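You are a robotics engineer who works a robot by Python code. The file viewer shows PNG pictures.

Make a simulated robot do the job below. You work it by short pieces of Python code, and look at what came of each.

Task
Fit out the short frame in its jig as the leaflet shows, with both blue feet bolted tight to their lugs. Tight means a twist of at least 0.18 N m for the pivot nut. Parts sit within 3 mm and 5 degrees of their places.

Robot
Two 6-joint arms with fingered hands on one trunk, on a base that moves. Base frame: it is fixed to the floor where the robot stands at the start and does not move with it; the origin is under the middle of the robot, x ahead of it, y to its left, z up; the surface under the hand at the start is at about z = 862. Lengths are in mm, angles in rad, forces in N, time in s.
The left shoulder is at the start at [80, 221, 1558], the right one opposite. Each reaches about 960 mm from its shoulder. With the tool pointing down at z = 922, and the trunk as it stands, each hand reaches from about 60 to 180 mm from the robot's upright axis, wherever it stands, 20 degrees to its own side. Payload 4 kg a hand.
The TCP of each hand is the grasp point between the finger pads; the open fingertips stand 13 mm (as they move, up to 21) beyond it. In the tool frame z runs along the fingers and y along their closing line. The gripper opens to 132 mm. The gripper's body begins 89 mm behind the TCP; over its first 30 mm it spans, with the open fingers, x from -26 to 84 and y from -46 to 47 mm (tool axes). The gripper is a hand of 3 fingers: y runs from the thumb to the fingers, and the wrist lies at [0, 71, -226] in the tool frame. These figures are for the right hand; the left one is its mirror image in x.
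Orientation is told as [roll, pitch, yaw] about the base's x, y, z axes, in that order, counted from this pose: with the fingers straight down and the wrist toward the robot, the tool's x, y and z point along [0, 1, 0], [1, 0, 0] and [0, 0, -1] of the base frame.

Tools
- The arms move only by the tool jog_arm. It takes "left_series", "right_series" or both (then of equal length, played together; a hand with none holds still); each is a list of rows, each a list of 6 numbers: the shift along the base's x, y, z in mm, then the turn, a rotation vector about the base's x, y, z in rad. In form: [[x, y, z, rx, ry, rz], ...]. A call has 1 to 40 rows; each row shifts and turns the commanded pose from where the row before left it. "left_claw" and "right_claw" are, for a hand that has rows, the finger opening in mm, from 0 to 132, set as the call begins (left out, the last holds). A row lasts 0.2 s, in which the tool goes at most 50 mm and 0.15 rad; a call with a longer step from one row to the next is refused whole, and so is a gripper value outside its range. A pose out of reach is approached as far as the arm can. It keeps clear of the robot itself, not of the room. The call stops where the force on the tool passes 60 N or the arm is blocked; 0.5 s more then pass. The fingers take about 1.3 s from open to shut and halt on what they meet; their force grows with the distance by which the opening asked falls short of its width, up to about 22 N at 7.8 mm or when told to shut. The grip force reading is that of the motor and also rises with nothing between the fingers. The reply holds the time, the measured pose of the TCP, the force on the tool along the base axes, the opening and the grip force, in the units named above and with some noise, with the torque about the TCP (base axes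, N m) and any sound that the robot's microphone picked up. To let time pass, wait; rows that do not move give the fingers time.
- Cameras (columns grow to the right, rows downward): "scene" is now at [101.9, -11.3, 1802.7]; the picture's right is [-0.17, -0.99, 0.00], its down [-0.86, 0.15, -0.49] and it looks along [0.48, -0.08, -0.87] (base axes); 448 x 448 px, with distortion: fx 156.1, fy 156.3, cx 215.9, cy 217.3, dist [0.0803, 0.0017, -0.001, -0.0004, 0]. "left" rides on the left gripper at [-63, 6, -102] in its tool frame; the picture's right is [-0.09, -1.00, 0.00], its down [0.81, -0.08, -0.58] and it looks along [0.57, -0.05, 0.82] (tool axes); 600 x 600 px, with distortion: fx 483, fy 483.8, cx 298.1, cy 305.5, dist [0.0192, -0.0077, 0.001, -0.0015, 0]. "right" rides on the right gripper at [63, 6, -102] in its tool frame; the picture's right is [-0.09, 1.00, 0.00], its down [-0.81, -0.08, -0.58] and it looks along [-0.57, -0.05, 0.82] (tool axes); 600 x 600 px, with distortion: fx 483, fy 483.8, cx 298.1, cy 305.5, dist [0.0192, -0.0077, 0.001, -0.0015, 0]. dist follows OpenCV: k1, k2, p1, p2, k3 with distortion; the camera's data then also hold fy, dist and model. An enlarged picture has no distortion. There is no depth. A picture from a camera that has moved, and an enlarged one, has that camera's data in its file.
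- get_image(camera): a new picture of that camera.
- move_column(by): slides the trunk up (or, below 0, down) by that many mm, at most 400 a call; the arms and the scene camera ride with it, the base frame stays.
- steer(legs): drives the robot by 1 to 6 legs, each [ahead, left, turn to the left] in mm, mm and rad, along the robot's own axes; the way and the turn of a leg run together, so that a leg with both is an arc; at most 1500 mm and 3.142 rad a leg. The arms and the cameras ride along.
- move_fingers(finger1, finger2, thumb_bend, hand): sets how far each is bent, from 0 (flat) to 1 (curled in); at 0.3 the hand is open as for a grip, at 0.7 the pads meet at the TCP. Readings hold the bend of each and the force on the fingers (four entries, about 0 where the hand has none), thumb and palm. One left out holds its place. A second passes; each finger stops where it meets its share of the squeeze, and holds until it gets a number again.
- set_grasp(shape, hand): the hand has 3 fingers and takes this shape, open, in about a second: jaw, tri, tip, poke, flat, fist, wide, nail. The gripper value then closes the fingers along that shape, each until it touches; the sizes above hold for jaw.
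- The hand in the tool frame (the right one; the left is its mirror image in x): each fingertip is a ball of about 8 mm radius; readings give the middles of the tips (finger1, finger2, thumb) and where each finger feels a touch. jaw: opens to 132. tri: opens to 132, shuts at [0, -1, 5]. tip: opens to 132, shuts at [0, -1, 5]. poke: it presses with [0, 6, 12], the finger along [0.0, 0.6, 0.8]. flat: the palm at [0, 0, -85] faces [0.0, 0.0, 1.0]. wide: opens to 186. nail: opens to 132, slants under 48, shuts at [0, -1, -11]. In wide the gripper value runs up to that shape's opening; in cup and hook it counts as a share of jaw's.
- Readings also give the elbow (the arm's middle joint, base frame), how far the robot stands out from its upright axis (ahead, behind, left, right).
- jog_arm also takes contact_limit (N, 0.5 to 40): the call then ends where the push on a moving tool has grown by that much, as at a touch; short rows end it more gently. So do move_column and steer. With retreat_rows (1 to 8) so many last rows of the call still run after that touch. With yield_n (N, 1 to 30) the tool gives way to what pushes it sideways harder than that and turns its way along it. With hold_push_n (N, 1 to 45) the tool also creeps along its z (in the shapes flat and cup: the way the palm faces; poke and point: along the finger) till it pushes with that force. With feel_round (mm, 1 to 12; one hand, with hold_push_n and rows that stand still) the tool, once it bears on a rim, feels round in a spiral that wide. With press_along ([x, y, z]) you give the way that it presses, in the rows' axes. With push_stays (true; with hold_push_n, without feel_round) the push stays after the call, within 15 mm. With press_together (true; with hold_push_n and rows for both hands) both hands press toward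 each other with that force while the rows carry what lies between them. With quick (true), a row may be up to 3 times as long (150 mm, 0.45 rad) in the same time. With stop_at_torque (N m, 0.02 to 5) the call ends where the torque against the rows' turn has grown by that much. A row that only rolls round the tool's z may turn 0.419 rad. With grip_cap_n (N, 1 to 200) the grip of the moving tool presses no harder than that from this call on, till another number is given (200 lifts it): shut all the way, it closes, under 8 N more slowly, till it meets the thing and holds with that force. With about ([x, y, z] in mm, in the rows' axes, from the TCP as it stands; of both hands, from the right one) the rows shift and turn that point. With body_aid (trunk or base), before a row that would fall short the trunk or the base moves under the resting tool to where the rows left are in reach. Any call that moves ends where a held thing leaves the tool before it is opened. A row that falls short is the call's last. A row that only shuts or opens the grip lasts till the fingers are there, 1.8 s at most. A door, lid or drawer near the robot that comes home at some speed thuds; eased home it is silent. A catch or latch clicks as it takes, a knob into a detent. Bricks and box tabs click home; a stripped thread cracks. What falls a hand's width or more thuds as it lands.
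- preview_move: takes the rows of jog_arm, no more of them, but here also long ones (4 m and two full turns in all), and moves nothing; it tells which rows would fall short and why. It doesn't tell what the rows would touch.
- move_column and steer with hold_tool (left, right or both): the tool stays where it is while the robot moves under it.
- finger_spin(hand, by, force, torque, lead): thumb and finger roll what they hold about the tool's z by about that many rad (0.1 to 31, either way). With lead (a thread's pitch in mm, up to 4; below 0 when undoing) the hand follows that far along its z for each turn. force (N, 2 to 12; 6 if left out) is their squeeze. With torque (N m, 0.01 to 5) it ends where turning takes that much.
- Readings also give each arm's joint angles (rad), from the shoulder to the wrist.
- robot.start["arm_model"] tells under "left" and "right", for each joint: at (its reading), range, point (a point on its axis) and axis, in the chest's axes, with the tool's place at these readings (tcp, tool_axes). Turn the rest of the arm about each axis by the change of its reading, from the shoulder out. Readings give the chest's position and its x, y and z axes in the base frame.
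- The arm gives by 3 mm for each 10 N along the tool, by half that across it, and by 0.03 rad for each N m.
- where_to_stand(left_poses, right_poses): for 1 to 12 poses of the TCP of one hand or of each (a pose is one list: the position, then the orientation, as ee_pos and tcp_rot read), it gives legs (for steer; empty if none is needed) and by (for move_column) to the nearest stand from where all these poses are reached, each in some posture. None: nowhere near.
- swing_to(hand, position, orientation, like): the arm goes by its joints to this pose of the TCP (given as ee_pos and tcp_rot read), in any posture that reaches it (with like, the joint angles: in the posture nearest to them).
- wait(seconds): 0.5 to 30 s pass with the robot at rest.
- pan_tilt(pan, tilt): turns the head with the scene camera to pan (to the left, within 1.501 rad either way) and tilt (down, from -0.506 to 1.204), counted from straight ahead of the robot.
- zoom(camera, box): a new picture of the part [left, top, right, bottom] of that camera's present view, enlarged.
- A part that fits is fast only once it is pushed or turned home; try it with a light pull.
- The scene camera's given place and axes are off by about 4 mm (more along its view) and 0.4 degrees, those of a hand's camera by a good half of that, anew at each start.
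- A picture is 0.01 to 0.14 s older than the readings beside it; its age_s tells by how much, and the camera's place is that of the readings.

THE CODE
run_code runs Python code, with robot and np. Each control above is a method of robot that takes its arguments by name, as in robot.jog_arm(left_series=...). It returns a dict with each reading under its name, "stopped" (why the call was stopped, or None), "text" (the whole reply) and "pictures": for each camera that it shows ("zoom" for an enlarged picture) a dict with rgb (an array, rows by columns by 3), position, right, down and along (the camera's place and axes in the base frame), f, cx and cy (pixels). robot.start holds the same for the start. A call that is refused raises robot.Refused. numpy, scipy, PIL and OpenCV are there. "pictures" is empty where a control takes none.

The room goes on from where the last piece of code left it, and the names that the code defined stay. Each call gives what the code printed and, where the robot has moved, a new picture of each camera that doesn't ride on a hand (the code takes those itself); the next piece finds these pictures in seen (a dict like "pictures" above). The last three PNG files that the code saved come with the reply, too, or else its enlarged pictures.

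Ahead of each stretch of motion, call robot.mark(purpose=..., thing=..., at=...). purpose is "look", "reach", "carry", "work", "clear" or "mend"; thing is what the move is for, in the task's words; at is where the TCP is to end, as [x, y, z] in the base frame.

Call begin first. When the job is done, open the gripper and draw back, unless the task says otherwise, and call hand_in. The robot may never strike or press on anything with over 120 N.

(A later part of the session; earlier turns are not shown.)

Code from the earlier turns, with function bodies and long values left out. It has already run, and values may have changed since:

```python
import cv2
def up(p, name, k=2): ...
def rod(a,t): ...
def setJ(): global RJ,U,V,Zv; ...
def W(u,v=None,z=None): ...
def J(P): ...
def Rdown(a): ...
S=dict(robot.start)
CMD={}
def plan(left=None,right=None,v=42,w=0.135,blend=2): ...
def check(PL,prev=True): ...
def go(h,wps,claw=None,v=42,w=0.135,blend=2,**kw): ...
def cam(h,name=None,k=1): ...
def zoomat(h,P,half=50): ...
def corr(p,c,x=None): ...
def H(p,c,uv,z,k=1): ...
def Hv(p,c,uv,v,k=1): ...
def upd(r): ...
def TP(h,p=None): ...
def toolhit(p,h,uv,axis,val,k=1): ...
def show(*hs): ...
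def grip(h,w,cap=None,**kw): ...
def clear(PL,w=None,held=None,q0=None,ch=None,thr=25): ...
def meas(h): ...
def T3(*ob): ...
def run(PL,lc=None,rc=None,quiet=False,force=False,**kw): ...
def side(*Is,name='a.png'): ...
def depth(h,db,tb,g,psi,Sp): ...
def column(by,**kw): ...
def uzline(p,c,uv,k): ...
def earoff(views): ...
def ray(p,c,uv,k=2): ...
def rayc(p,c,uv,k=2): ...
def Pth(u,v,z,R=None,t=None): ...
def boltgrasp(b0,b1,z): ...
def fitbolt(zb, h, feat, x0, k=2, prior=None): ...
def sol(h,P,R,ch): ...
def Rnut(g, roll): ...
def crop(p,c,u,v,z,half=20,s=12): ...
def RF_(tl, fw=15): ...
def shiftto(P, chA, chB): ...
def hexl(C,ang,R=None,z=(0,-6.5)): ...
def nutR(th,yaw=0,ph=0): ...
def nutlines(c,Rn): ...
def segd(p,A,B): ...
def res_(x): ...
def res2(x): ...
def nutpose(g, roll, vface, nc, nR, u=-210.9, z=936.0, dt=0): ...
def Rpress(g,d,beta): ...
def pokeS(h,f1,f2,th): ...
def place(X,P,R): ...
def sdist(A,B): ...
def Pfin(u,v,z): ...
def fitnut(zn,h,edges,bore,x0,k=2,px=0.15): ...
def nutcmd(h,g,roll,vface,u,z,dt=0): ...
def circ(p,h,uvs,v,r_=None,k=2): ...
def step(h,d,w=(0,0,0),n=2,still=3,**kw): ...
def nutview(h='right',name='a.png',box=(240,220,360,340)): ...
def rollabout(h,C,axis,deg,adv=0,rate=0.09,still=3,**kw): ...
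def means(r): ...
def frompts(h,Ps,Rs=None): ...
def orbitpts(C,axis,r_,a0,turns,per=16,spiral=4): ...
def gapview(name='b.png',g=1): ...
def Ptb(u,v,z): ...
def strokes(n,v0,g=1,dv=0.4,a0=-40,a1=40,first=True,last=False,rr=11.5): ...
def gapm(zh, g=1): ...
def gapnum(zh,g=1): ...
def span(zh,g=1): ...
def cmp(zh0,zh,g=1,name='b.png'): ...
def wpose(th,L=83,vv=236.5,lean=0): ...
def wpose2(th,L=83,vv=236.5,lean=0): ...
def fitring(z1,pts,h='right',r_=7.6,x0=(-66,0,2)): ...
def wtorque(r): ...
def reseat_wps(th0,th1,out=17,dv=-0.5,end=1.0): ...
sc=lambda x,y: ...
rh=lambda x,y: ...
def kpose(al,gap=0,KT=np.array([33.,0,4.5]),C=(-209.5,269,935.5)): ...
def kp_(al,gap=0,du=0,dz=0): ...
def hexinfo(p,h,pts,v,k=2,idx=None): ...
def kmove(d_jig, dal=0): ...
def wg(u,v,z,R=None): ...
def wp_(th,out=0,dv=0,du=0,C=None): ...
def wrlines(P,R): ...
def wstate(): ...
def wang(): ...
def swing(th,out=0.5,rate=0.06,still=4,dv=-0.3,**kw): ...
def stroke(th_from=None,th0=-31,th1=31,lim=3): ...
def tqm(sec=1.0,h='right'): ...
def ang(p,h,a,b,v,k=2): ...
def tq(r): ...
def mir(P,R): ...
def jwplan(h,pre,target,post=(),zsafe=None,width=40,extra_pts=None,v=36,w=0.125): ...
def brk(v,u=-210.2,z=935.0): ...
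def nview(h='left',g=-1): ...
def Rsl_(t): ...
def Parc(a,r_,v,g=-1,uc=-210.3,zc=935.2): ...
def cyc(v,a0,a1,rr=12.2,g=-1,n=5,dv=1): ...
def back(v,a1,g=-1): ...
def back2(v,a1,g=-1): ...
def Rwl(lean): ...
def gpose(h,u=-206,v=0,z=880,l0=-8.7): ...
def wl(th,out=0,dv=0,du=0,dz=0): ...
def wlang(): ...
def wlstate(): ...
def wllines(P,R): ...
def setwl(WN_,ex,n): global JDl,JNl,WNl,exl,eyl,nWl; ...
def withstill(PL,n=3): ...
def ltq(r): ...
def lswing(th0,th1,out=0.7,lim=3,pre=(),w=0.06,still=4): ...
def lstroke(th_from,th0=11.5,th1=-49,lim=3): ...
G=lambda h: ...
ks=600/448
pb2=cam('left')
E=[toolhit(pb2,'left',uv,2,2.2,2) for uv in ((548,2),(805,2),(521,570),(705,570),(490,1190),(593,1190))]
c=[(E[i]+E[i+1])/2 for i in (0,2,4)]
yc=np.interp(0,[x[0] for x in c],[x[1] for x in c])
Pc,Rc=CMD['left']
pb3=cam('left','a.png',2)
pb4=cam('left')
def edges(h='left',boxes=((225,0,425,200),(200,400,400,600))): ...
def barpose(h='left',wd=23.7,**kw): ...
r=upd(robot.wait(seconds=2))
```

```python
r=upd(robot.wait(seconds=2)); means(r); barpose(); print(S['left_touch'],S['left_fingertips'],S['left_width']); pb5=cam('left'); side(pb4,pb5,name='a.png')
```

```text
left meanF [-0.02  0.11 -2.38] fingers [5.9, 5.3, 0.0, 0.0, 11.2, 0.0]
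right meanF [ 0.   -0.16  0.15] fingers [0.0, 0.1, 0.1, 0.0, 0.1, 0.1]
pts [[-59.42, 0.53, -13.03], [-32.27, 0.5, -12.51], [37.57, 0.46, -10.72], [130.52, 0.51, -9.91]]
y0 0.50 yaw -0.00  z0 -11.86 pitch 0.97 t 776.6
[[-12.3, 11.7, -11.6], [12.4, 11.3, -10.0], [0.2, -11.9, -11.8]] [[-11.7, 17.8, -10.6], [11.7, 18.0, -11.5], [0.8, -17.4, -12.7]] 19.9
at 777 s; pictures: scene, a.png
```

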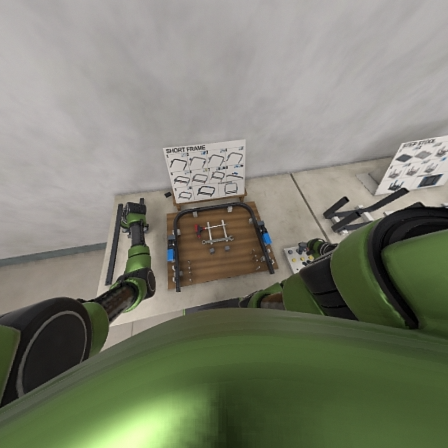

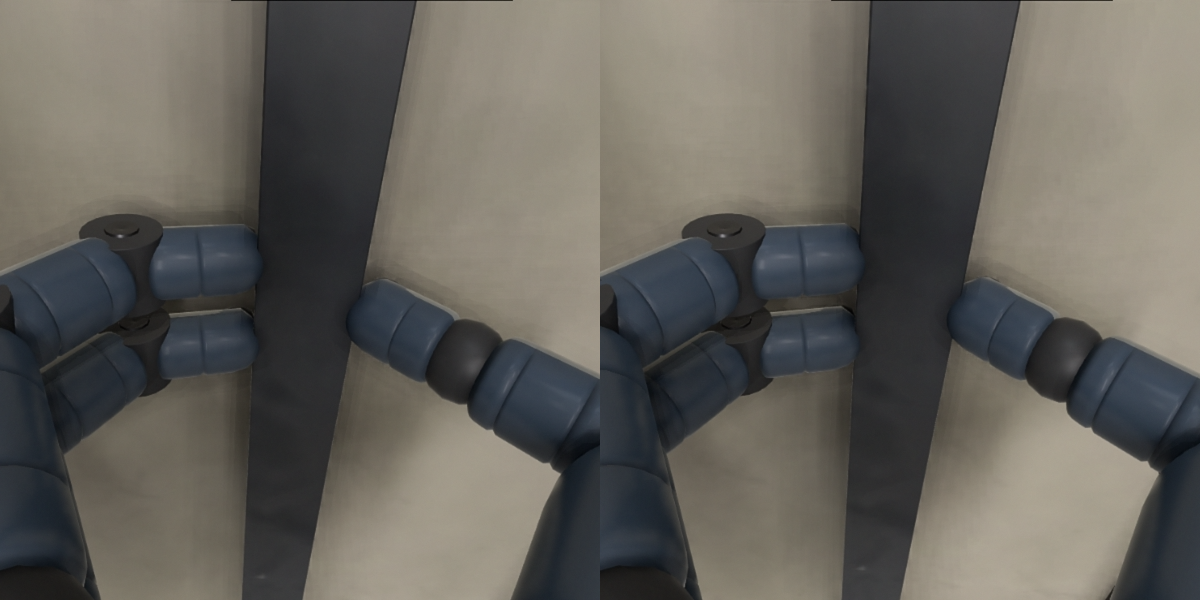

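```python
BH={'c':np.array([0.5,0.5,-11.86+5]),'pitch':1.05,'yaw':0.0}
def Rbar():  # bar axes in the tool frame
    return rod(np.array([0,0,1.]),np.radians(BH['yaw']))@rod(np.array([0,-1.,0]),np.radians(BH['pitch']))
def barP(u,v,z,a):  # z = bar's underside
    R=Rdown(a)@Rbar().T; return W(u,v,z+5)-R@BH['c'],R
def barends(P,R): return [J(P+R@(BH['c']+Rbar()[:,0]*s)) for s in(-242.5,242.5)]
def barS(): return np.array([np.r_[BH['c']+Rbar()[:,0]*s,13] for s in np.linspace(-235,235,30)])
wps=[barP(-75,442,900,-90.4),barP(-130,410,975,-96),barP(-215,300,990,-120),barP(-290,130,990,-155),barP(-322,15,975,-177),barP(-322,0,952,-180),barP(-322,0,936,-180)]
PL=plan(left=wps,v=28,w=0.08,blend=3); check(PL); clear(PL,w={'left':20,'right':30},held={'left':barS()})
for P,R in list(zip(PL['left'][1],PL['left'][2]))[::3]: print([e.round(0) for e in barends(P,R)])
```

```text
left 27 rows; end q [-1.12 -0.11  1.95 -0.61 -1.5  -2.08] min margin 0.29@7 max err 0.000 dq 0.12
every row is in reach
left fingertips at the last pose, as now bent (base frame): [[548.0, -169.0, 942.0], [552.0, -193.0, 942.0], [585.0, -175.0, 944.0]]
left near: {'table': (0, 0), 'legL': (5, 27), 'legR': (5, 27), 'boxL': (24, 12), 'pinsL': (-7, 27), 'pinsR': (-7, 27), 'leaf1': (11, 10), 'footR': (13, 25), 'footL': (15, 27), 'stopsR': (-3, 27), 'stopsL': (-3, 27)}
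arm-arm min 67 at row 27 of 27
[array([-312.,  444.,  876.]), array([173., 440., 868.])]
[array([-325.,  442.,  911.]), array([160., 432., 910.])]
[array([-368.,  436.,  970.]), array([114., 382., 970.])]
[array([-405.,  430.,  988.]), array([ 55., 274., 988.])]
[array([-424.,  418.,  995.]), array([-14., 158., 995.])]
[array([-418.,  396.,  995.]), array([-81.,  47., 995.])]
[array([-401.,  365.,  995.]), array([-157.,  -55.,  995.])]
[array([-371.,  318.,  989.]), array([-234., -148.,  989.])]
[array([-334.,  260.,  971.]), array([-305., -224.,  971.])]
[array([-322.,  242.,  941.]), array([-322., -242.,  941.])]
at 777 s; pictures: scene
```

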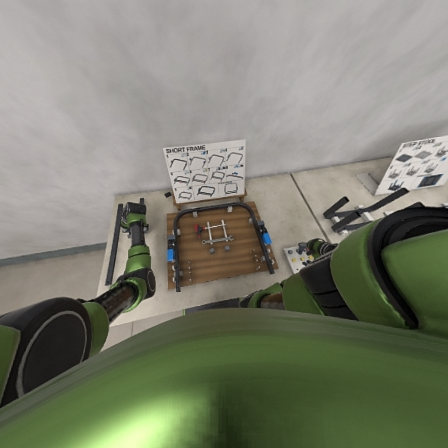

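```python
wps=[barP(-78,442,900,-90.4),barP(-150,425,975,-93),barP(-245,310,990,-118),barP(-305,130,990,-156),barP(-324,10,980,-179),barP(-322,0,955,-180),barP(-322,0,936,-180)]
PL=plan(left=wps,v=28,w=0.08,blend=3); check(PL,prev=False); clear(PL,w={'left':20,'right':30},held={'left':barS()})
r=run(PL); barpose(); print(S['left_touch'],S['left_width'])
zL=zoomat('scene',W(-322,215,935),14); zR=zoomat('scene',W(-322,-215,935),14); side(zL,zR,name='a.png'); pr=cam('right'); pl=cam('left'); side(pl,pr,name='b.png')
```

```text
left 29 rows; end q [-1.12 -0.11  1.95 -0.61 -1.5  -2.08] min margin 0.27@15 max err 0.000 dq 0.12
left near: {'table': (0, 0), 'legL': (5, 29), 'legR': (5, 29), 'boxL': (24, 13), 'pinsL': (-7, 29), 'pinsR': (-7, 29), 'footR': (15, 28), 'footL': (15, 29), 'stopsR': (-3, 29), 'stopsL': (-3, 29)}
arm-arm min 67 at row 29 of 29
left J [-321.42   -1.    930.07] err [ 0.08 -1.37 -4.06] rot err [0.04 0.41 0.07] F [ 0.57  0.92 -1.7 ] T [0.02 0.02 0.02] w 19.4 g 13.8 [5.9, 5.1, 0.1, 0.0, 10.2, 0.1] q [-1.13 -0.11  1.95 -0.61 -1.5  -2.07]
 t 782.9 stopped: None
pts [[-59.25, -0.09, -10.25], [-31.19, 0.07, -9.55], [40.61, 0.48, -8.01], [1282.46, 73.8, 533.2]]
y0 1.16 yaw 3.24  z0 -1.83 pitch 23.83 t 782.9
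[[-11.6, 11.6, -10.7], [12.2, 12.0, -11.5], [0.3, -12.3, -10.8]] 19.4
at 783 s; pictures: scene, a.png, b.png
```

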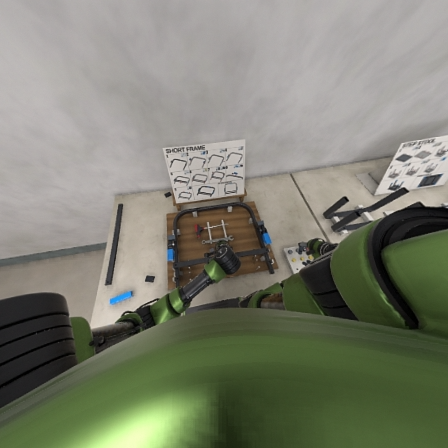

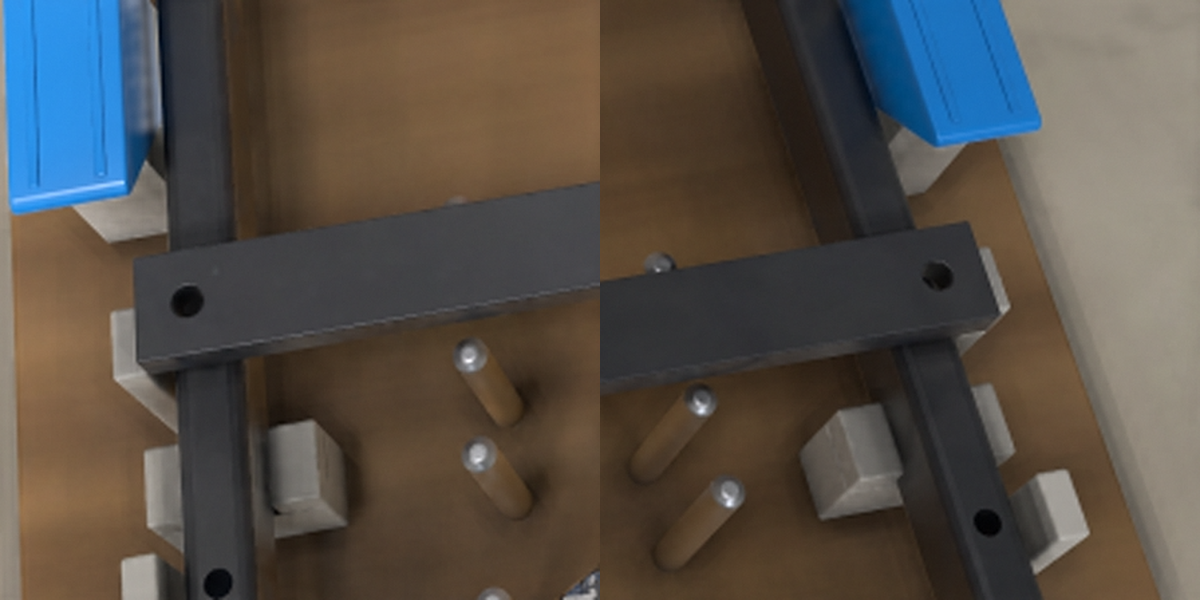

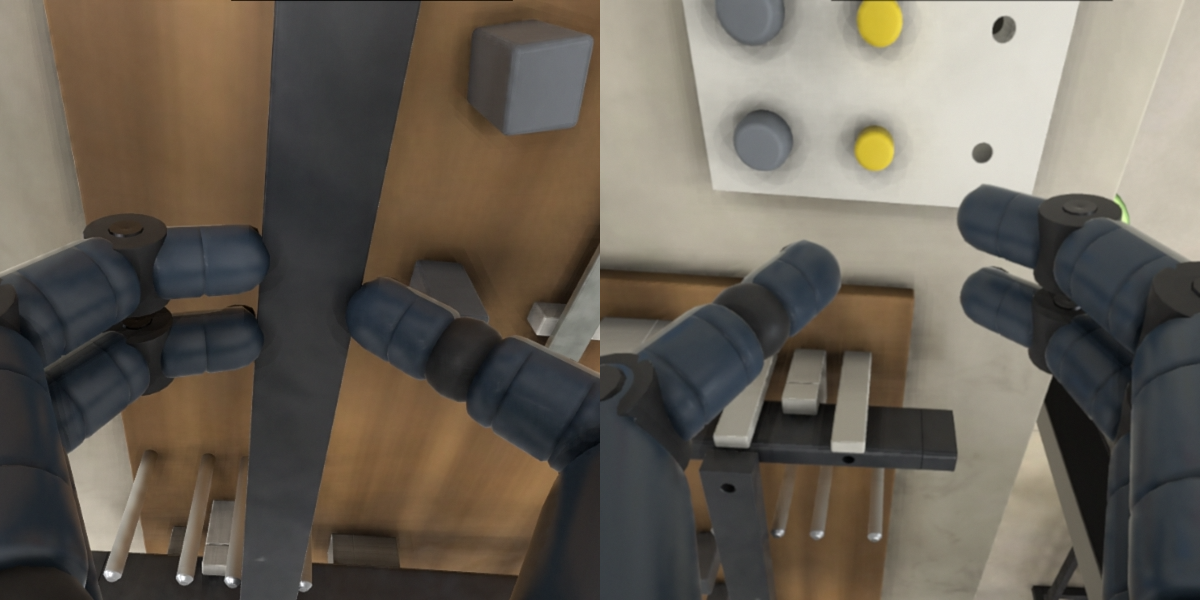

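```python
zr_=zoomat('right',W(-322,-235,930),50); up(zr_,'c.png',1)
X,e=T3((zR,'scene',(337,276),ks),(pr,'right',(128,488),1)); print('right hole',X,e)
for z in (934,938,942,946): print(z,H(zL,'scene',(187,301),z,ks).round(1),H(zR,'scene',(337,276),z,ks).round(1))
r=upd(robot.wait(seconds=0.5)); means(r); show('left'); barpose(boxes=((225,0,425,200),(200,350,400,550)))
```

```text
right hole [-322.61 -231.67  939.2 ] [0.52, 0.52]
934 [-316.7  231.3  934. ] [-320.8 -233.8  934. ]
938 [-317.8  230.5  938. ] [-321.8 -232.3  938. ]
942 [-318.8  229.7  942. ] [-322.8 -230.7  942. ]
946 [-319.8  228.9  946. ] [-323.8 -229.2  946. ]
left meanF [-0.21  0.03 -2.43] fingers [5.7, 5.3, 0.0, 0.0, 10.3, 0.0]
right meanF [-0.22  0.01  0.21] fingers [0.0, 0.0, 0.1, 0.1, 0.0, 0.0]
left J [-321.45   -0.8   930.19] err [ 0.54 -0.43 -1.47] rot err [0.   0.08 0.  ] F [ 0.59 -0.1  -1.6 ] T [0.02 0.01 0.  ] w 19.4 g 14.1 [5.7, 5.3, 0.0, 0.0, 10.3, 0.0] q [-1.13 -0.11  1.95 -0.61 -1.5  -2.07]
 t 783.4 stopped: None
pts [[-59.25, -0.07, -10.26], [-31.18, 0.07, -9.53], [20.97, 0.36, -8.33], [2121.14, 252.05, 1145.92]]
y0 2.90 yaw 6.73  z0 3.36 pitch 30.84 t 783.4
at 783 s; pictures: scene, c.png
```

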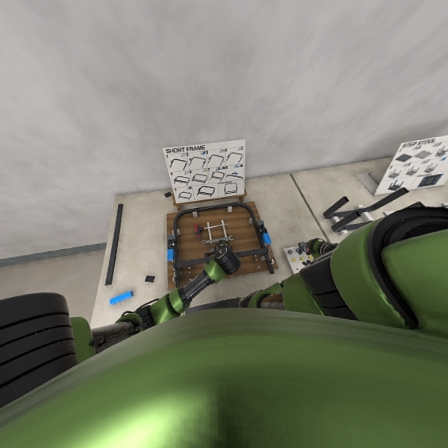

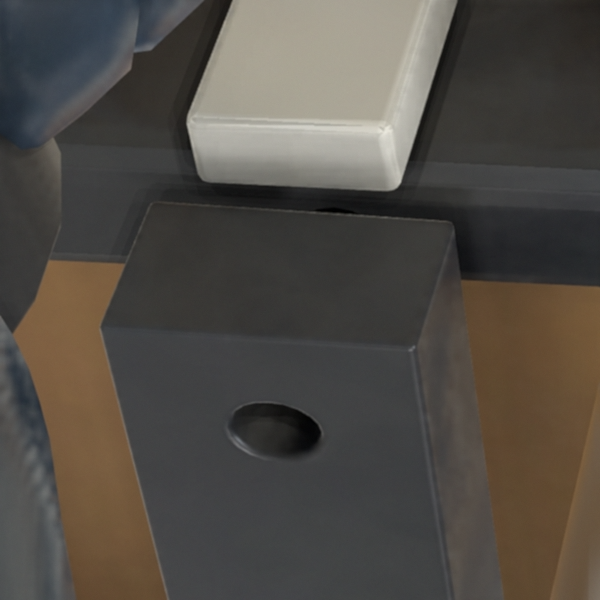

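```python
r=step('left',[-1.6,1.4,-1.0],w=(-0.9,0,0.32),n=2,still=2)
zL=zoomat('scene',W(-322,215,935),14); zR=zoomat('scene',W(-322,-215,935),14); side(zL,zR,name='a.png'); zr_=zoomat('right',W(-322,-235,930),50); up(zr_,'c.png',1)
```

```text
left meanF [ 0.08  0.03 -2.77] fingers [5.6, 5.2, 0.0, 0.0, 10.4, 0.1] T [ 0.   -0.03  0.02]
right meanF [ 0.09 -0.09  0.28] fingers [0.1, 0.1, 0.0, 0.0, 0.1, 0.0] T [0.02 0.01 0.01]
  t 784.6 None
at 785 s; pictures: scene, a.png, c.png
```

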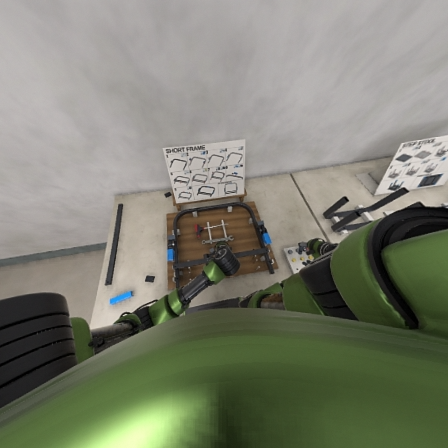

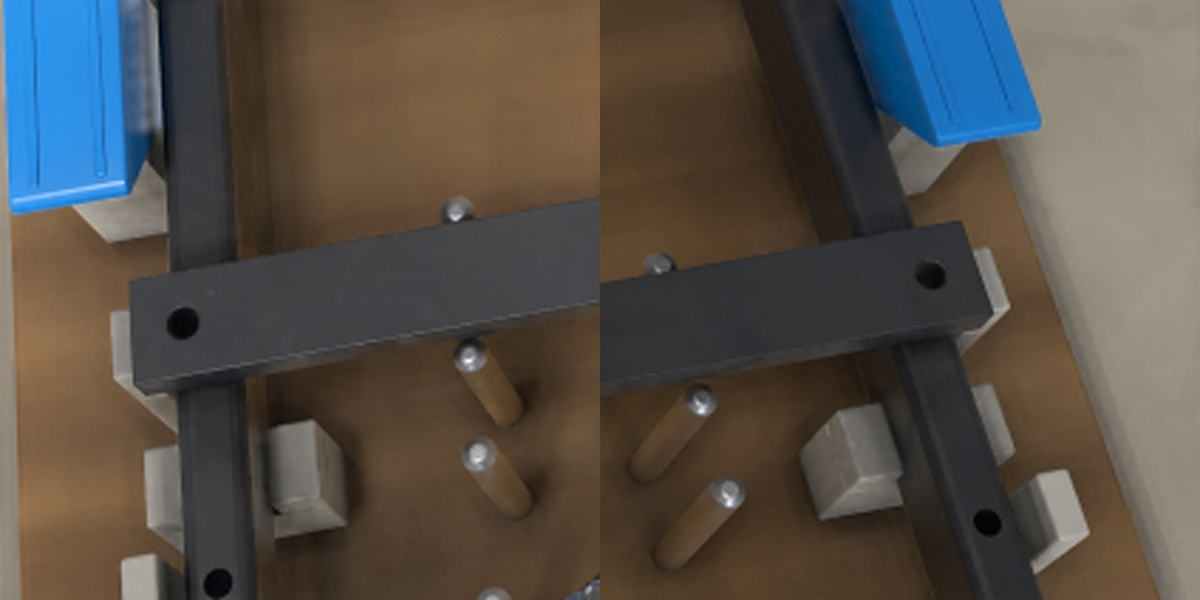

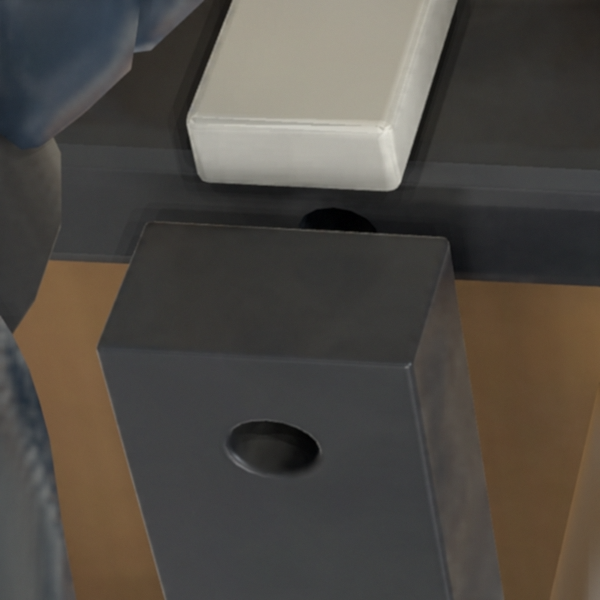

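```python
for z in (936,939,942): print(z,H(zL,'scene',(183,323),z,ks).round(1),H(zR,'scene',(331,274),z,ks).round(1))
Pc,Rc=CMD['left']
r=run(withstill(plan(left=[(Pc-Zv*13,Rc)],v=2.5,blend=0.5),2),contact_limit=3.0)
zL=zoomat('scene',W(-322,215,935),14); zR=zoomat('scene',W(-322,-215,935),14); side(zL,zR,name='a.png'); zr_=zoomat('right',W(-322,-235,930),50); up(zr_,'c.png',1)
```

```text
936 [-322.   232.1  936. ] [-320.5 -231.7  936. ]
939 [-322.8  231.5  939. ] [-321.3 -230.5  939. ]
942 [-323.5  230.9  942. ] [-322.  -229.4  942. ]
left J [-323.46    1.95  926.68] err [-0.15  0.5   0.04] rot err [ 0.03 -0.   -0.02] F [ 1.07 -0.29 -0.4 ] T [ 0.01 -0.    0.  ] w 19.1 g 14.3 [6.4, 5.4, 0.1, 0.0, 11.9, 0.1] q [-1.13 -0.13  1.95 -0.62 -1.48 -2.04]
 t 785.9 stopped: stopped in row 4 (left hand): the force on the tool changed by as much as was asked; the commanded pose now lies on the row's line, as far along as the tool got
   > stopped in row 4 (left hand): the force on the tool changed by as much as was asked; the commanded pose now lies on the row's line, as far along as the tool got
at 786 s; pictures: scene, a.png, c.png
```

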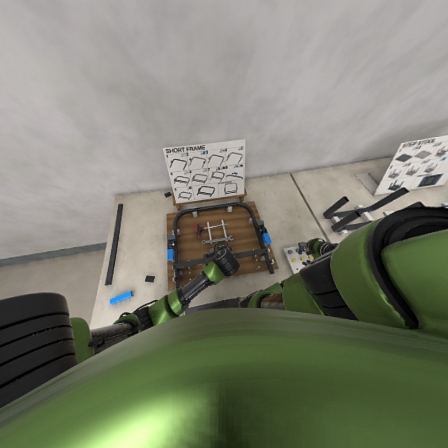

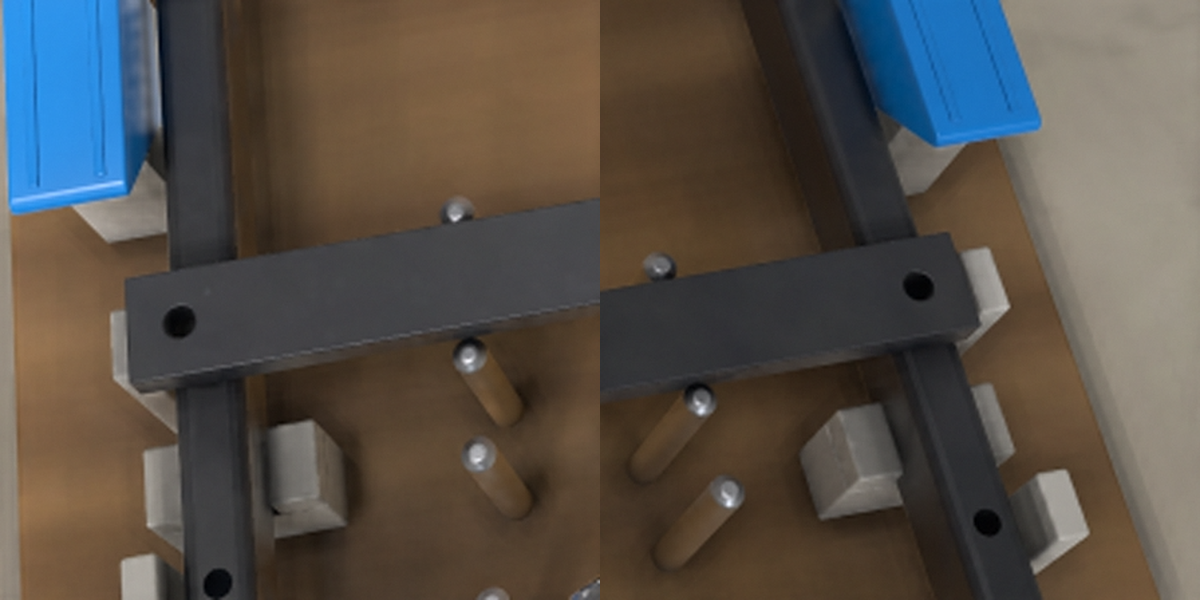

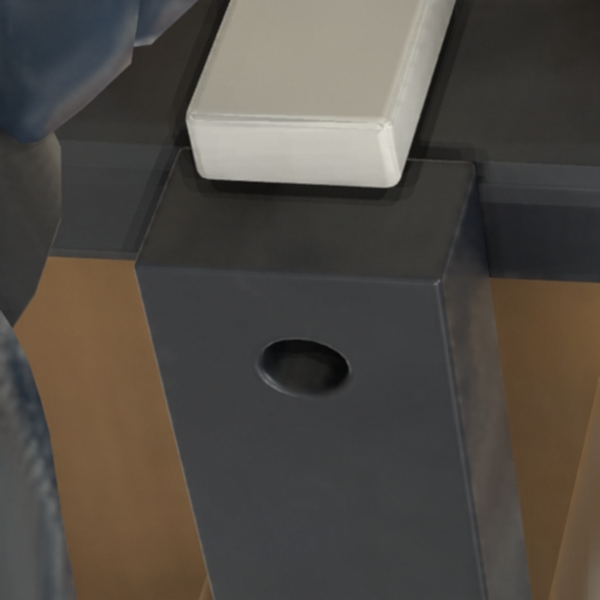

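```python
print(H(zR,'scene',(318,286),930.6,ks),[H(zL,'scene',(179,321),z,ks).round(1) for z in (936,938,940)],[H(zL,'scene',p,938,ks).round(1) for p in ((126,279),(131,379))],'stop',[H(zL,'scene',p,927.5,ks).round(1) for p in ((110,312),(113,376))])
print([H(zR,'scene',p,930.6,ks).round(1) for p in ((349,232),(375,318))],'stop',[H(zR,'scene',p,927.5,ks).round(1) for p in ((362,250),(390,248),(409,305))])
print('2nd holes',H(zL,'scene',(217,583),920.6,ks),H(zR,'scene',(387,522),920.6,ks))
```

```text
[-321.55 -229.83  930.6 ] [array([-321.4,  232.8,  936. ]), array([-321.9,  232.4,  938. ]), array([-322.4,  232. ,  940. ])] [array([-310.4,  243.8,  938. ]), array([-332.9,  243.7,  938. ])] stop [array([-314.5,  250.1,  927.5]), array([-329.1,  250. ,  927.5])]
[array([-309.9, -241.7,  930.6]), array([-331.5, -240.8,  930.6])] stop [array([-314. , -244.5,  927.5]), array([-314.7, -251.4,  927.5]), array([-329.1, -251.2,  927.5])]
2nd holes [-376.73  230.51  920.6 ] [-376.66 -231.16  920.6 ]
at 786 s; pictures: none, as the robot has not moved
```

```python
r=step('left',[0.4,-1.7,0],n=2,still=2)
Pc,Rc=CMD['left']
r=run(withstill(plan(left=[(Pc-Zv*7,Rc)],v=2.5,blend=0.5),2),contact_limit=3.0)
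zL=zoomat('scene',W(-322,215,935),14); zR=zoomat('scene',W(-322,-215,935),14); side(zL,zR,name='a.png'); zr_=zoomat('right',W(-322,-235,930),50); up(zr_,'c.png',1)
```

```text
left meanF [ 0.4   0.39 -1.27] fingers [6.4, 5.2, 0.1, 0.0, 11.3, 0.0] T [-0.02  0.01  0.01]
right meanF [-0.01  0.11  0.  ] fingers [0.1, 0.1, 0.0, 0.1, 0.0, 0.0] T [0.   0.01 0.03]
  t 786.8 None
left J [-324.36   -0.11  923.6 ] err [-0.85  0.64 -0.1 ] rot err [ 0.03 -0.06 -0.03] F [-0.17 -0.98 -0.7 ] T [ 0.01 -0.01  0.  ] w 19.1 g 13.8 [6.2, 5.4, 0.0, 0.0, 11.6, 0.0] q [-1.13 -0.12  1.94 -0.62 -1.47 -2.04]
 t 788.2 stopped: stopped in row 4 (left hand): the force on the tool changed by as much as was asked; the commanded pose now lies on the row's line, as far along as the tool got
   > stopped in row 4 (left hand): the force on the tool changed by as much as was asked; the commanded pose now lies on the row's line, as far along as the tool got
at 788 s; pictures: scene, a.png, c.png
```

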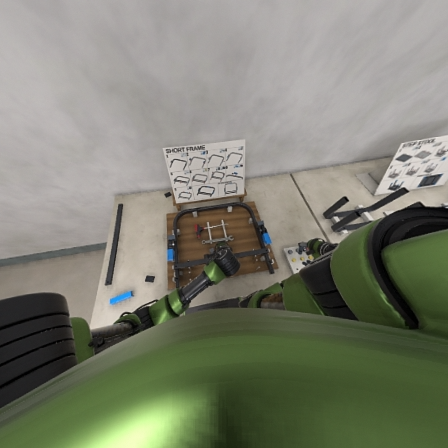

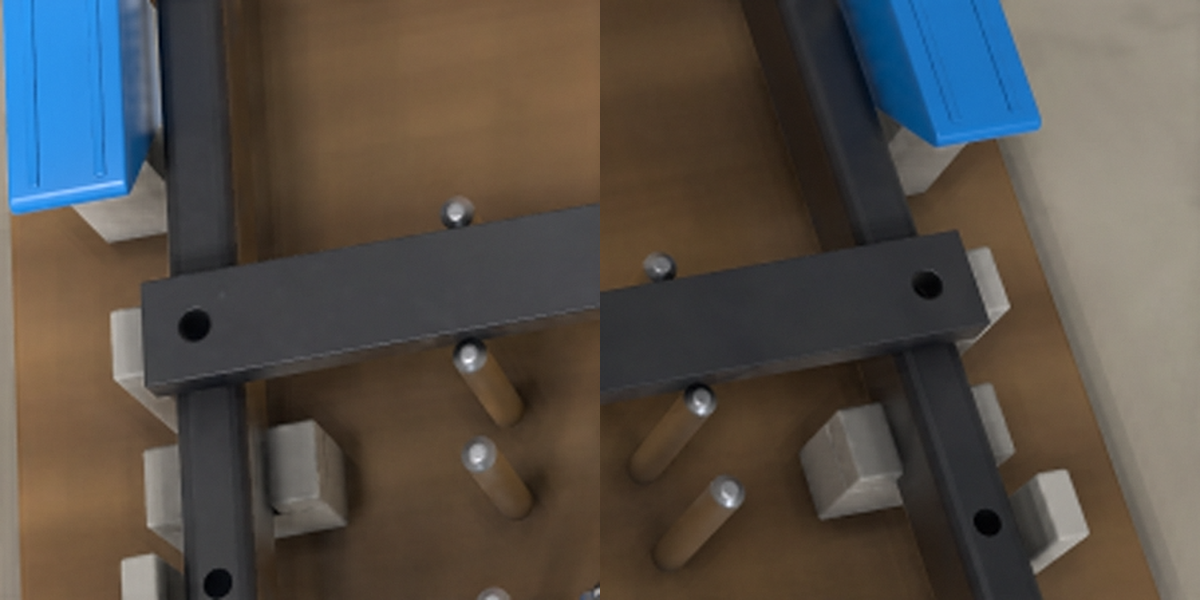

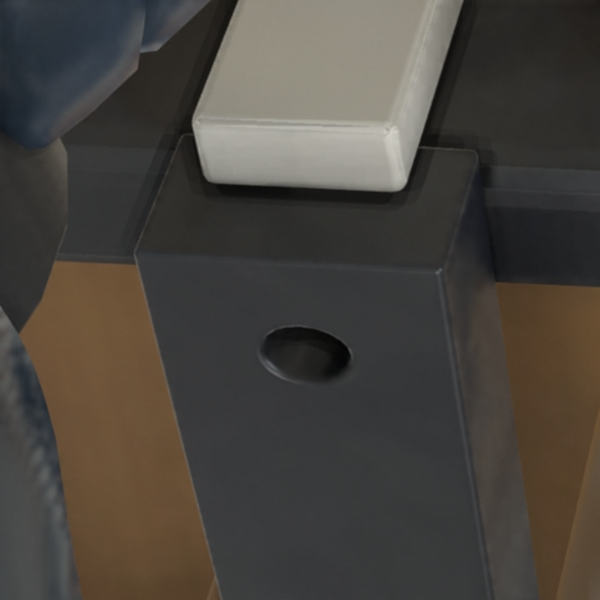

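```python
print([H(zL,'scene',(194,325),z,ks).round(1) for z in (930.6,932)],H(zR,'scene',(327,284),930.6,ks))
print('2nd holes',H(zL,'scene',(217,583),920.6,ks),H(zR,'scene',(387,522),920.6,ks))
zz=[zoomat('scene',W(-322,s*232,930),5) for s in(1,-1)]; side(*zz,name='a.png')
```

```text
[array([-321.6,  230.7,  930.6]), array([-321.9,  230.4,  932. ])] [-321.4  -232.06  930.6 ]
2nd holes [-376.71  230.61  920.6 ] [-376.61 -231.08  920.6 ]
at 788 s; pictures: a.png
```

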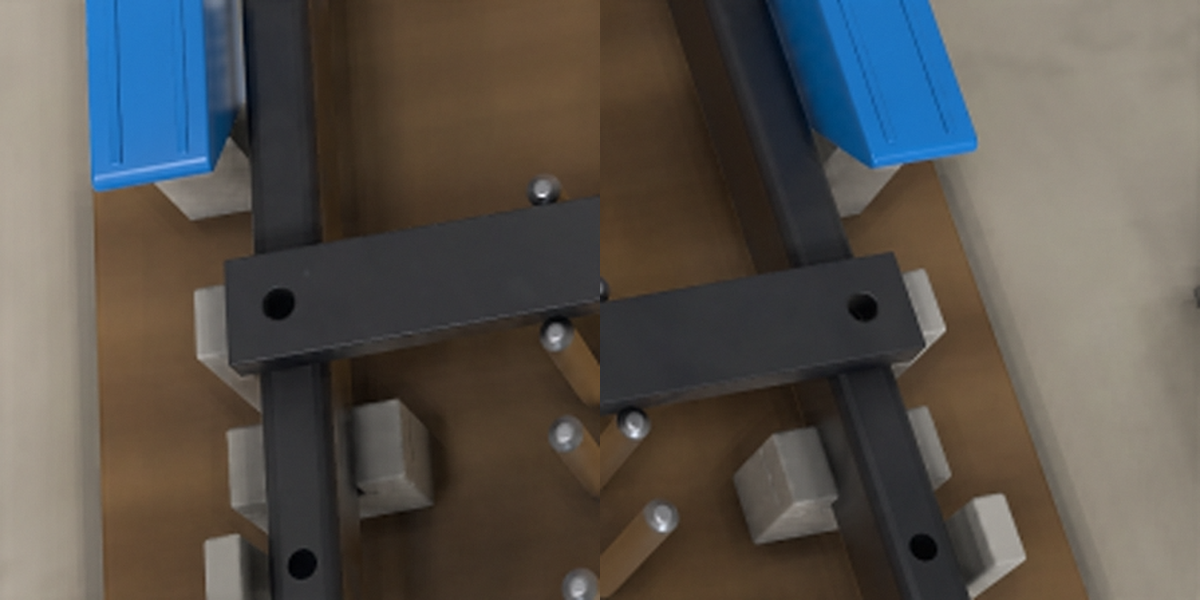

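```python
for p in ((136,255),(441,271),(182,133),(478,150)): print(Hv(zr_,'right',p,-243).round(1))
print('hole',T3((zr_,'right',(306,355),1),(zR,'scene',(327,284),ks)))
print('leg top edge',Hv(zr_,'right',(560,168),-237.5).round(1),Hv(zr_,'right',(560,195),-235.5).round(1),'stop top',Hv(zr_,'right',(300,187),-244).round(1))
```

```text
[-311.4 -243.   932. ]
[-334.9 -243.   932.1]
[-311.3 -243.   920.1]
[-335.1 -243.   920.4]
hole (array([-322.43, -231.32,  932.16]), [0.63, 0.63])
leg top edge [-340.7 -237.5  917.5] [-340.7 -235.5  918.6] stop top [-322.4 -244.   925.6]
at 788 s; pictures: none, as the robot has not moved
```

```python
print(S['left_fingertips'],S['left_touch'])
pb6=cam('left'); side(pb3,pb6,name='b.png')
robot.mark(purpose='clear',thing='first cross bar',at=[float(x) for x in W(-322,0,960)])
r=grip('left',36)
Rb=Rdown(-90)
PL=plan(left=[(W(-322,0,960),Rdown(180)),(W(-290,130,995),Rdown(-158)),(W(-170,430,990),Rdown(-110)),(W(-90,565,930),Rdown(-91)),(W(-85.8,572.5,895),Rb)],v=40,w=0.12,blend=2)
check(PL); clear(PL,w={'left':36})
```

```text
[[-12.6, 16.7, -11.6], [11.7, 18.0, -11.5], [-0.1, -17.9, -11.8]] [[-11.6, 12.0, -10.7], [11.5, 11.4, -11.3], [-0.1, -12.3, -11.0]]
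left J [-324.37    0.08  923.8 ] err [-0.86  0.82  0.1 ] rot err [ 0.02 -0.02 -0.02] F [-1.25  0.42 -0.3 ] T [-0.   -0.02  0.  ] w 35.9 g 0.1 [0.0, 0.1, 0.0, 0.0, 0.0, 0.0] q [-1.13 -0.12  1.94 -0.62 -1.48 -2.04]
 t 789.4 stopped: None
   > left_mean force: [0.11, -0.3, -0.24]
   > right_mean force: [-0.01, -0.18, 0.17]
   tips [[-12.0, 25.9, -10.7], [12.0, 26.2, -10.1], [0.3, -27.1, -12.2]]
left 20 rows; end q [ 0.41  0.31  1.33 -0.65 -1.37 -1.93] min margin 0.29@7 max err 0.000 dq 0.15
every row is in reach
left fingertips at the last pose, as now bent (base frame): [[693.0, 399.0, 905.0], [717.0, 404.0, 904.0], [696.0, 454.0, 906.0]]
left near: {'tools': (15, 0)}
arm-arm min 65 at row 0 of 20
at 789 s; pictures: scene, b.png
```

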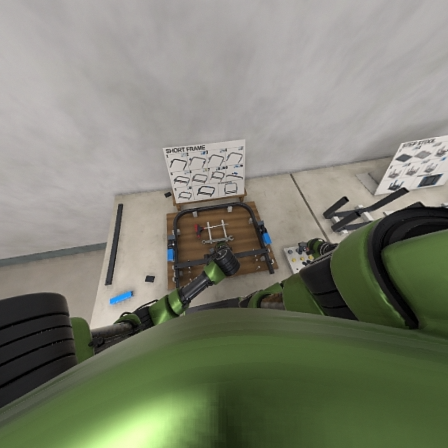

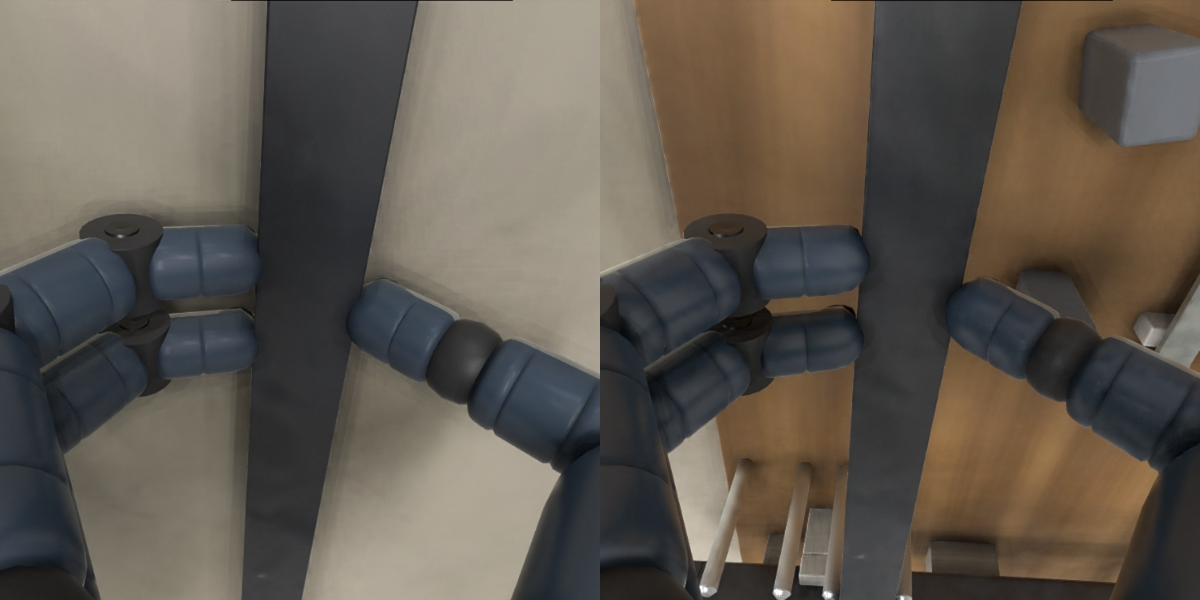

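```python
robot.mark(purpose='reach',thing='second cross bar',at=[float(x) for x in W(-85.8,572.5,849)])
PL=plan(left=[(W(-322,0,960),Rdown(180)),(W(-290,130,995),Rdown(-158)),(W(-170,430,990),Rdown(-110)),(W(-90,565,935),Rdown(-91)),(W(-85.8,572.5,905),Rb)],v=40,w=0.12,blend=2)
r=run(PL)
pb1=cam('left'); zb2=zoomat('left',W(150,573,861),50); ze2=zoomat('scene',W(-325,573,862),12); side(pb1,zb2,name='a.png'); up(ze2,'b.png',1)
zL=zoomat('scene',W(-322,215,935),14); zR=zoomat('scene',W(-322,-215,935),14); side(zL,zR,name='c.png')
```

```text
left J [-86.65 574.97 902.86] err [-0.85  2.47 -2.14] rot err [-0.13 -0.08 -0.3 ] F [ 0.13  0.18 -0.1 ] T [-0.01 -0.01  0.  ] w 35.9 g 0.1 [0.0, 0.1, 0.0, 0.0, 0.0, 0.1] q [ 0.41  0.29  1.38 -0.64 -1.39 -1.96]
 t 793.7 stopped: None
at 794 s; pictures: scene, a.png, b.png, c.png
```

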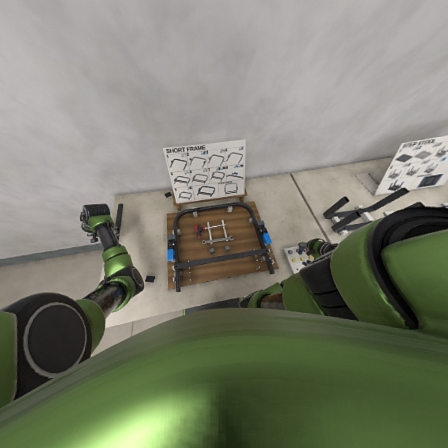

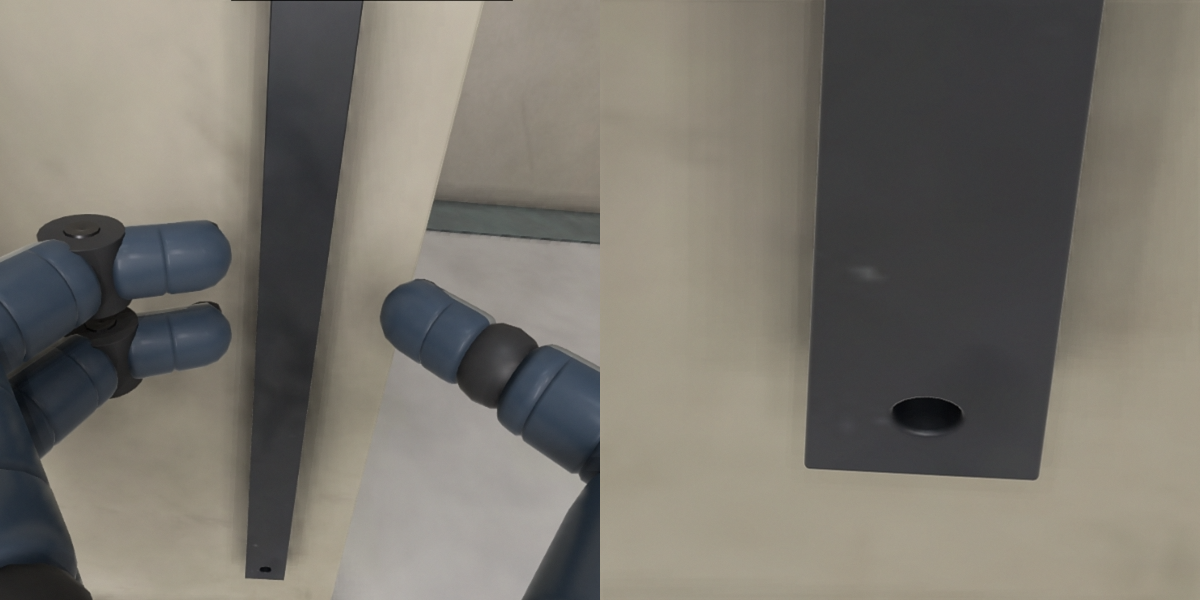

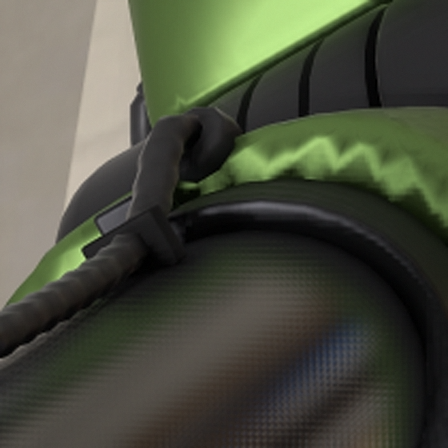

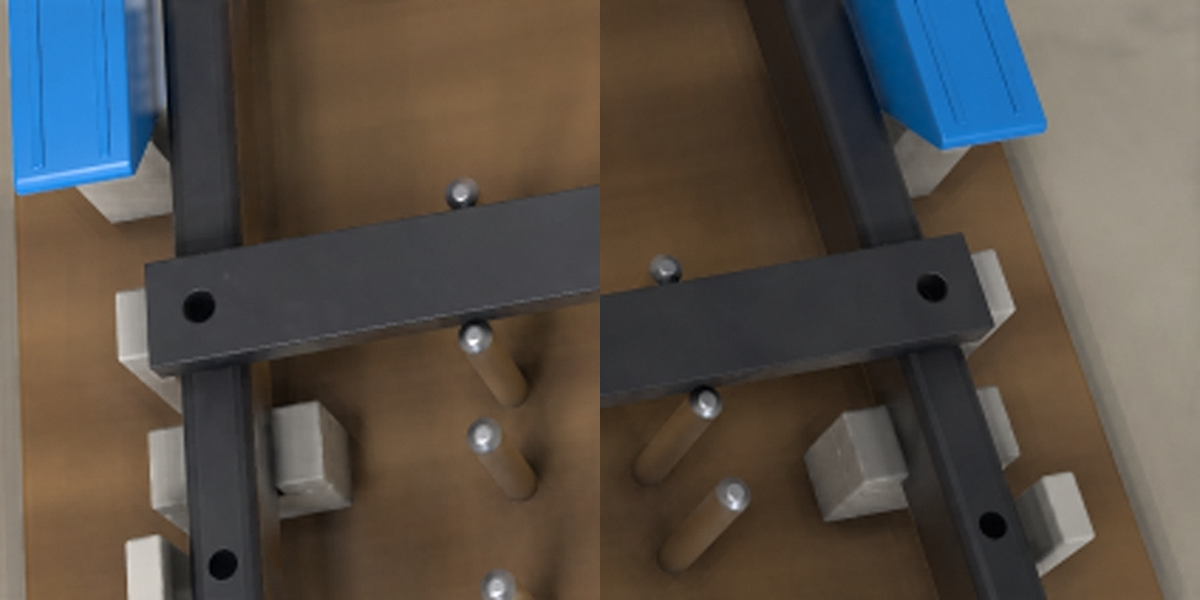

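```python
P,R=TP('left',pb1); zt=P[2]-860.5
for zz_ in (zt-1,zt,zt+1): print(zz_,toolhit(zb2,'left',(327,416),2,zz_).round(1),[toolhit(zb2,'left',p,2,zz_).round(1) for p in ((206,466),(439,479))])
E=[toolhit(pb1,'left',uv,2,zt) for uv in ((271,1),(362,1),(258,300),(324,300))]; print(np.round(E,1))
print(H(zb2,'left',(327,416),860.5),J(meas('left')[0]),J(CMD['left'][0]))
```

```text
41.35893117833791 [225.3   1.7  41.4] [array([236.4,  13.2,  41.4]), array([236.7, -10.2,  41.4])]
42.35893117833791 [227.3   1.6  42.4] [array([238.5,  13.3,  42.4]), array([238.8, -10.3,  42.4])]
43.35893117833791 [229.3   1.6  43.4] [array([240.6,  13.3,  43.4]), array([240.9, -10.4,  43.4])]
[[-57.9  14.8  42.4]
 [-60.   -8.3  42.4]
 [ 34.8  14.4  42.4]
 [ 32.5  -9.7  42.4]]
[141.37 572.06 860.5 ] [-86.28 574.87 903.13] [-86.17 574.3  903.57]
at 794 s; pictures: none, as the robot has not moved
```

```python
r=go('left',[(W(-86.0,572.5,875),Rb),(W(-86.0,572.5,858),Rb)],v=16,blend=1)
Pc,Rc=CMD['left']; r=go('left',[(Pc-Zv*14,Rc)],v=4,blend=0.5,contact_limit=3)
assert r['stopped']
r=grip('left',0,cap=14,hold_push_n=5); print(S['left_touch'])
Pgrip=J(meas('left')[0]); barpose(); pb3=cam('left','a.png',1)
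```

```text
left J [-84.12 572.04 857.11] err [ 1.88 -0.46 -0.89] rot err [-0.05 -0.12  0.17] F [ 0.51  0.01 -1.  ] T [-0.02 -0.03  0.04] w 35.9 g 0.0 [0.1, 0.1, 0.0, 0.1, 0.0, 0.0] q [ 0.41  0.31  1.23 -0.66 -1.29 -1.86]
 t 795.1 stopped: None
left J [-84.98 572.67 848.93] err [-0.51  0.6  -0.49] rot err [0.01 0.01 0.06] F [-0.02 -0.71  1.1 ] T [0.05 0.02 0.  ] w 35.9 g 0.1 [0.1, 0.1, 0.0, 0.0, 1.8, 0.0] q [ 0.41  0.31  1.2  -0.67 -1.26 -1.84]
 t 796.6 stopped: stopped in row 4 (left hand): the force on the tool changed by as much as was asked; the commanded pose now lies on the row's line, as far along as the tool got
   > stopped in row 4 (left hand): the force on the tool changed by as much as was asked; the commanded pose now lies on the row's line, as far along as the tool got
left J [-85.12 571.47 847.28] err [-0.65 -0.61 -2.14] rot err [-0.07 -0.13  0.04] F [-0.51 -0.01  5.  ] T [0.   0.01 0.  ] w 21.3 g 14.4 [6.4, 7.0, 0.0, 0.0, 15.5, 0.1] q [ 0.41  0.31  1.19 -0.67 -1.26 -1.84]
 t 798.6 stopped: None
   tips [[-12.5, 17.6, -11.2], [11.9, 18.2, -11.1], [-0.4, -18.6, -12.9]]
[[-11.6, 12.1, -11.4], [12.3, 11.8, -9.8], [0.6, -13.2, -11.2]]
pts [[-59.46, 0.54, -13.28], [-32.53, 0.59, -13.15], [7816.19, 372.45, 6875.7], [124.95, 1.0, -12.54]]
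y0 0.22 yaw 2.73  z0 -21.93 pitch 50.55 t 798.6
at 799 s; pictures: scene, a.png
```

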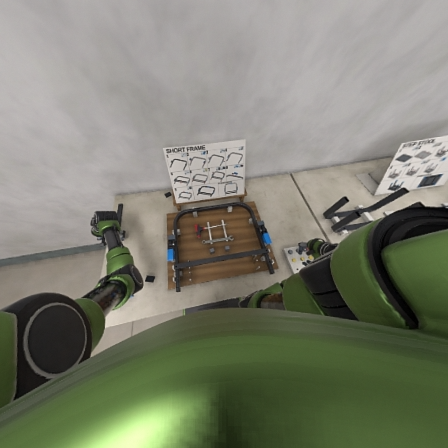

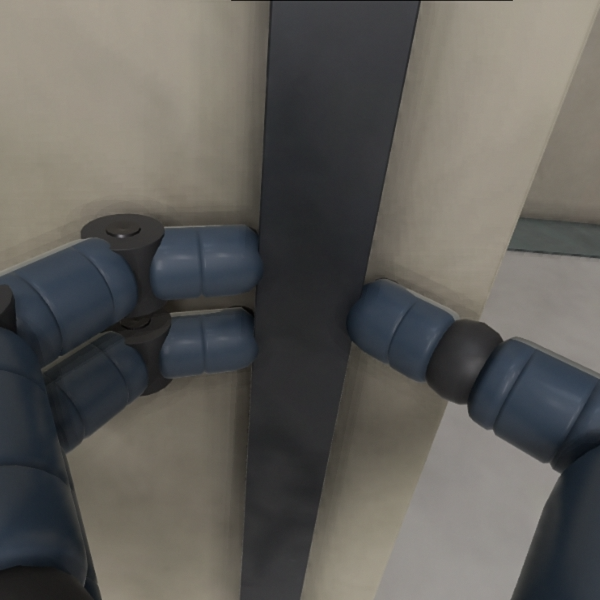

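```python
BH={'c':np.array([-1.0,0.6,-11.5+6]),'pitch':0.0,'yaw':0.0}
def barP(u,v,z,a):  # z = bar's underside
    R=Rdown(a)@Rbar().T; return W(u,v,z+6)-R@BH['c'],R
wps=[barP(-88,572,885,-90),barP(-165,500,975,-96),barP(-275,320,985,-122),barP(-350,130,980,-158),barP(-378,10,968,-179),barP(-377,0,952,-180),barP(-377,0,942,-180)]
PL=plan(left=wps,v=34,w=0.1,blend=3); check(PL); clear(PL,w={'left':20,'right':30},held={'left':barS()})
for P,R in list(zip(PL['left'][1],PL['left'][2]))[::3]: print([e.round(0) for e in barends(P,R)])
```

```text
left 26 rows; end q [-1.28 -0.15  2.01 -0.66 -1.62 -1.98] min margin 0.21@15 max err 0.000 dq 0.14
every row is in reach
left fingertips at the last pose, as now bent (base frame): [[493.0, -181.0, 949.0], [497.0, -204.0, 949.0], [531.0, -186.0, 951.0]]
left near: {'table': (-9, 0), 'legL': (13, 26), 'legR': (13, 26), 'boxL': (19, 13), 'pinsL': (0, 26), 'pinsR': (0, 26), 'footL': (19, 16), 'stopsR': (1, 26), 'stopsL': (1, 26)}
arm-arm min 15 at row 26 of 26
[array([-328.,  571.,  855.]), array([157., 572., 855.])]
[array([-341.,  565.,  896.]), array([144., 559., 896.])]
[array([-391.,  535.,  961.]), array([ 92., 493., 961.])]
[array([-436.,  501.,  984.]), array([ 33., 379., 984.])]
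[array([-469.,  465.,  989.]), array([-37., 246., 989.])]
[array([-476.,  430.,  990.]), array([-113.,  109.,  990.])]
[array([-457.,  388.,  987.]), array([-202.,  -25.,  987.])]
[array([-422.,  325.,  982.]), array([-296., -143.,  982.])]
[array([-383.,  253.,  962.]), array([-369., -232.,  962.])]
at 799 s; pictures: scene
```

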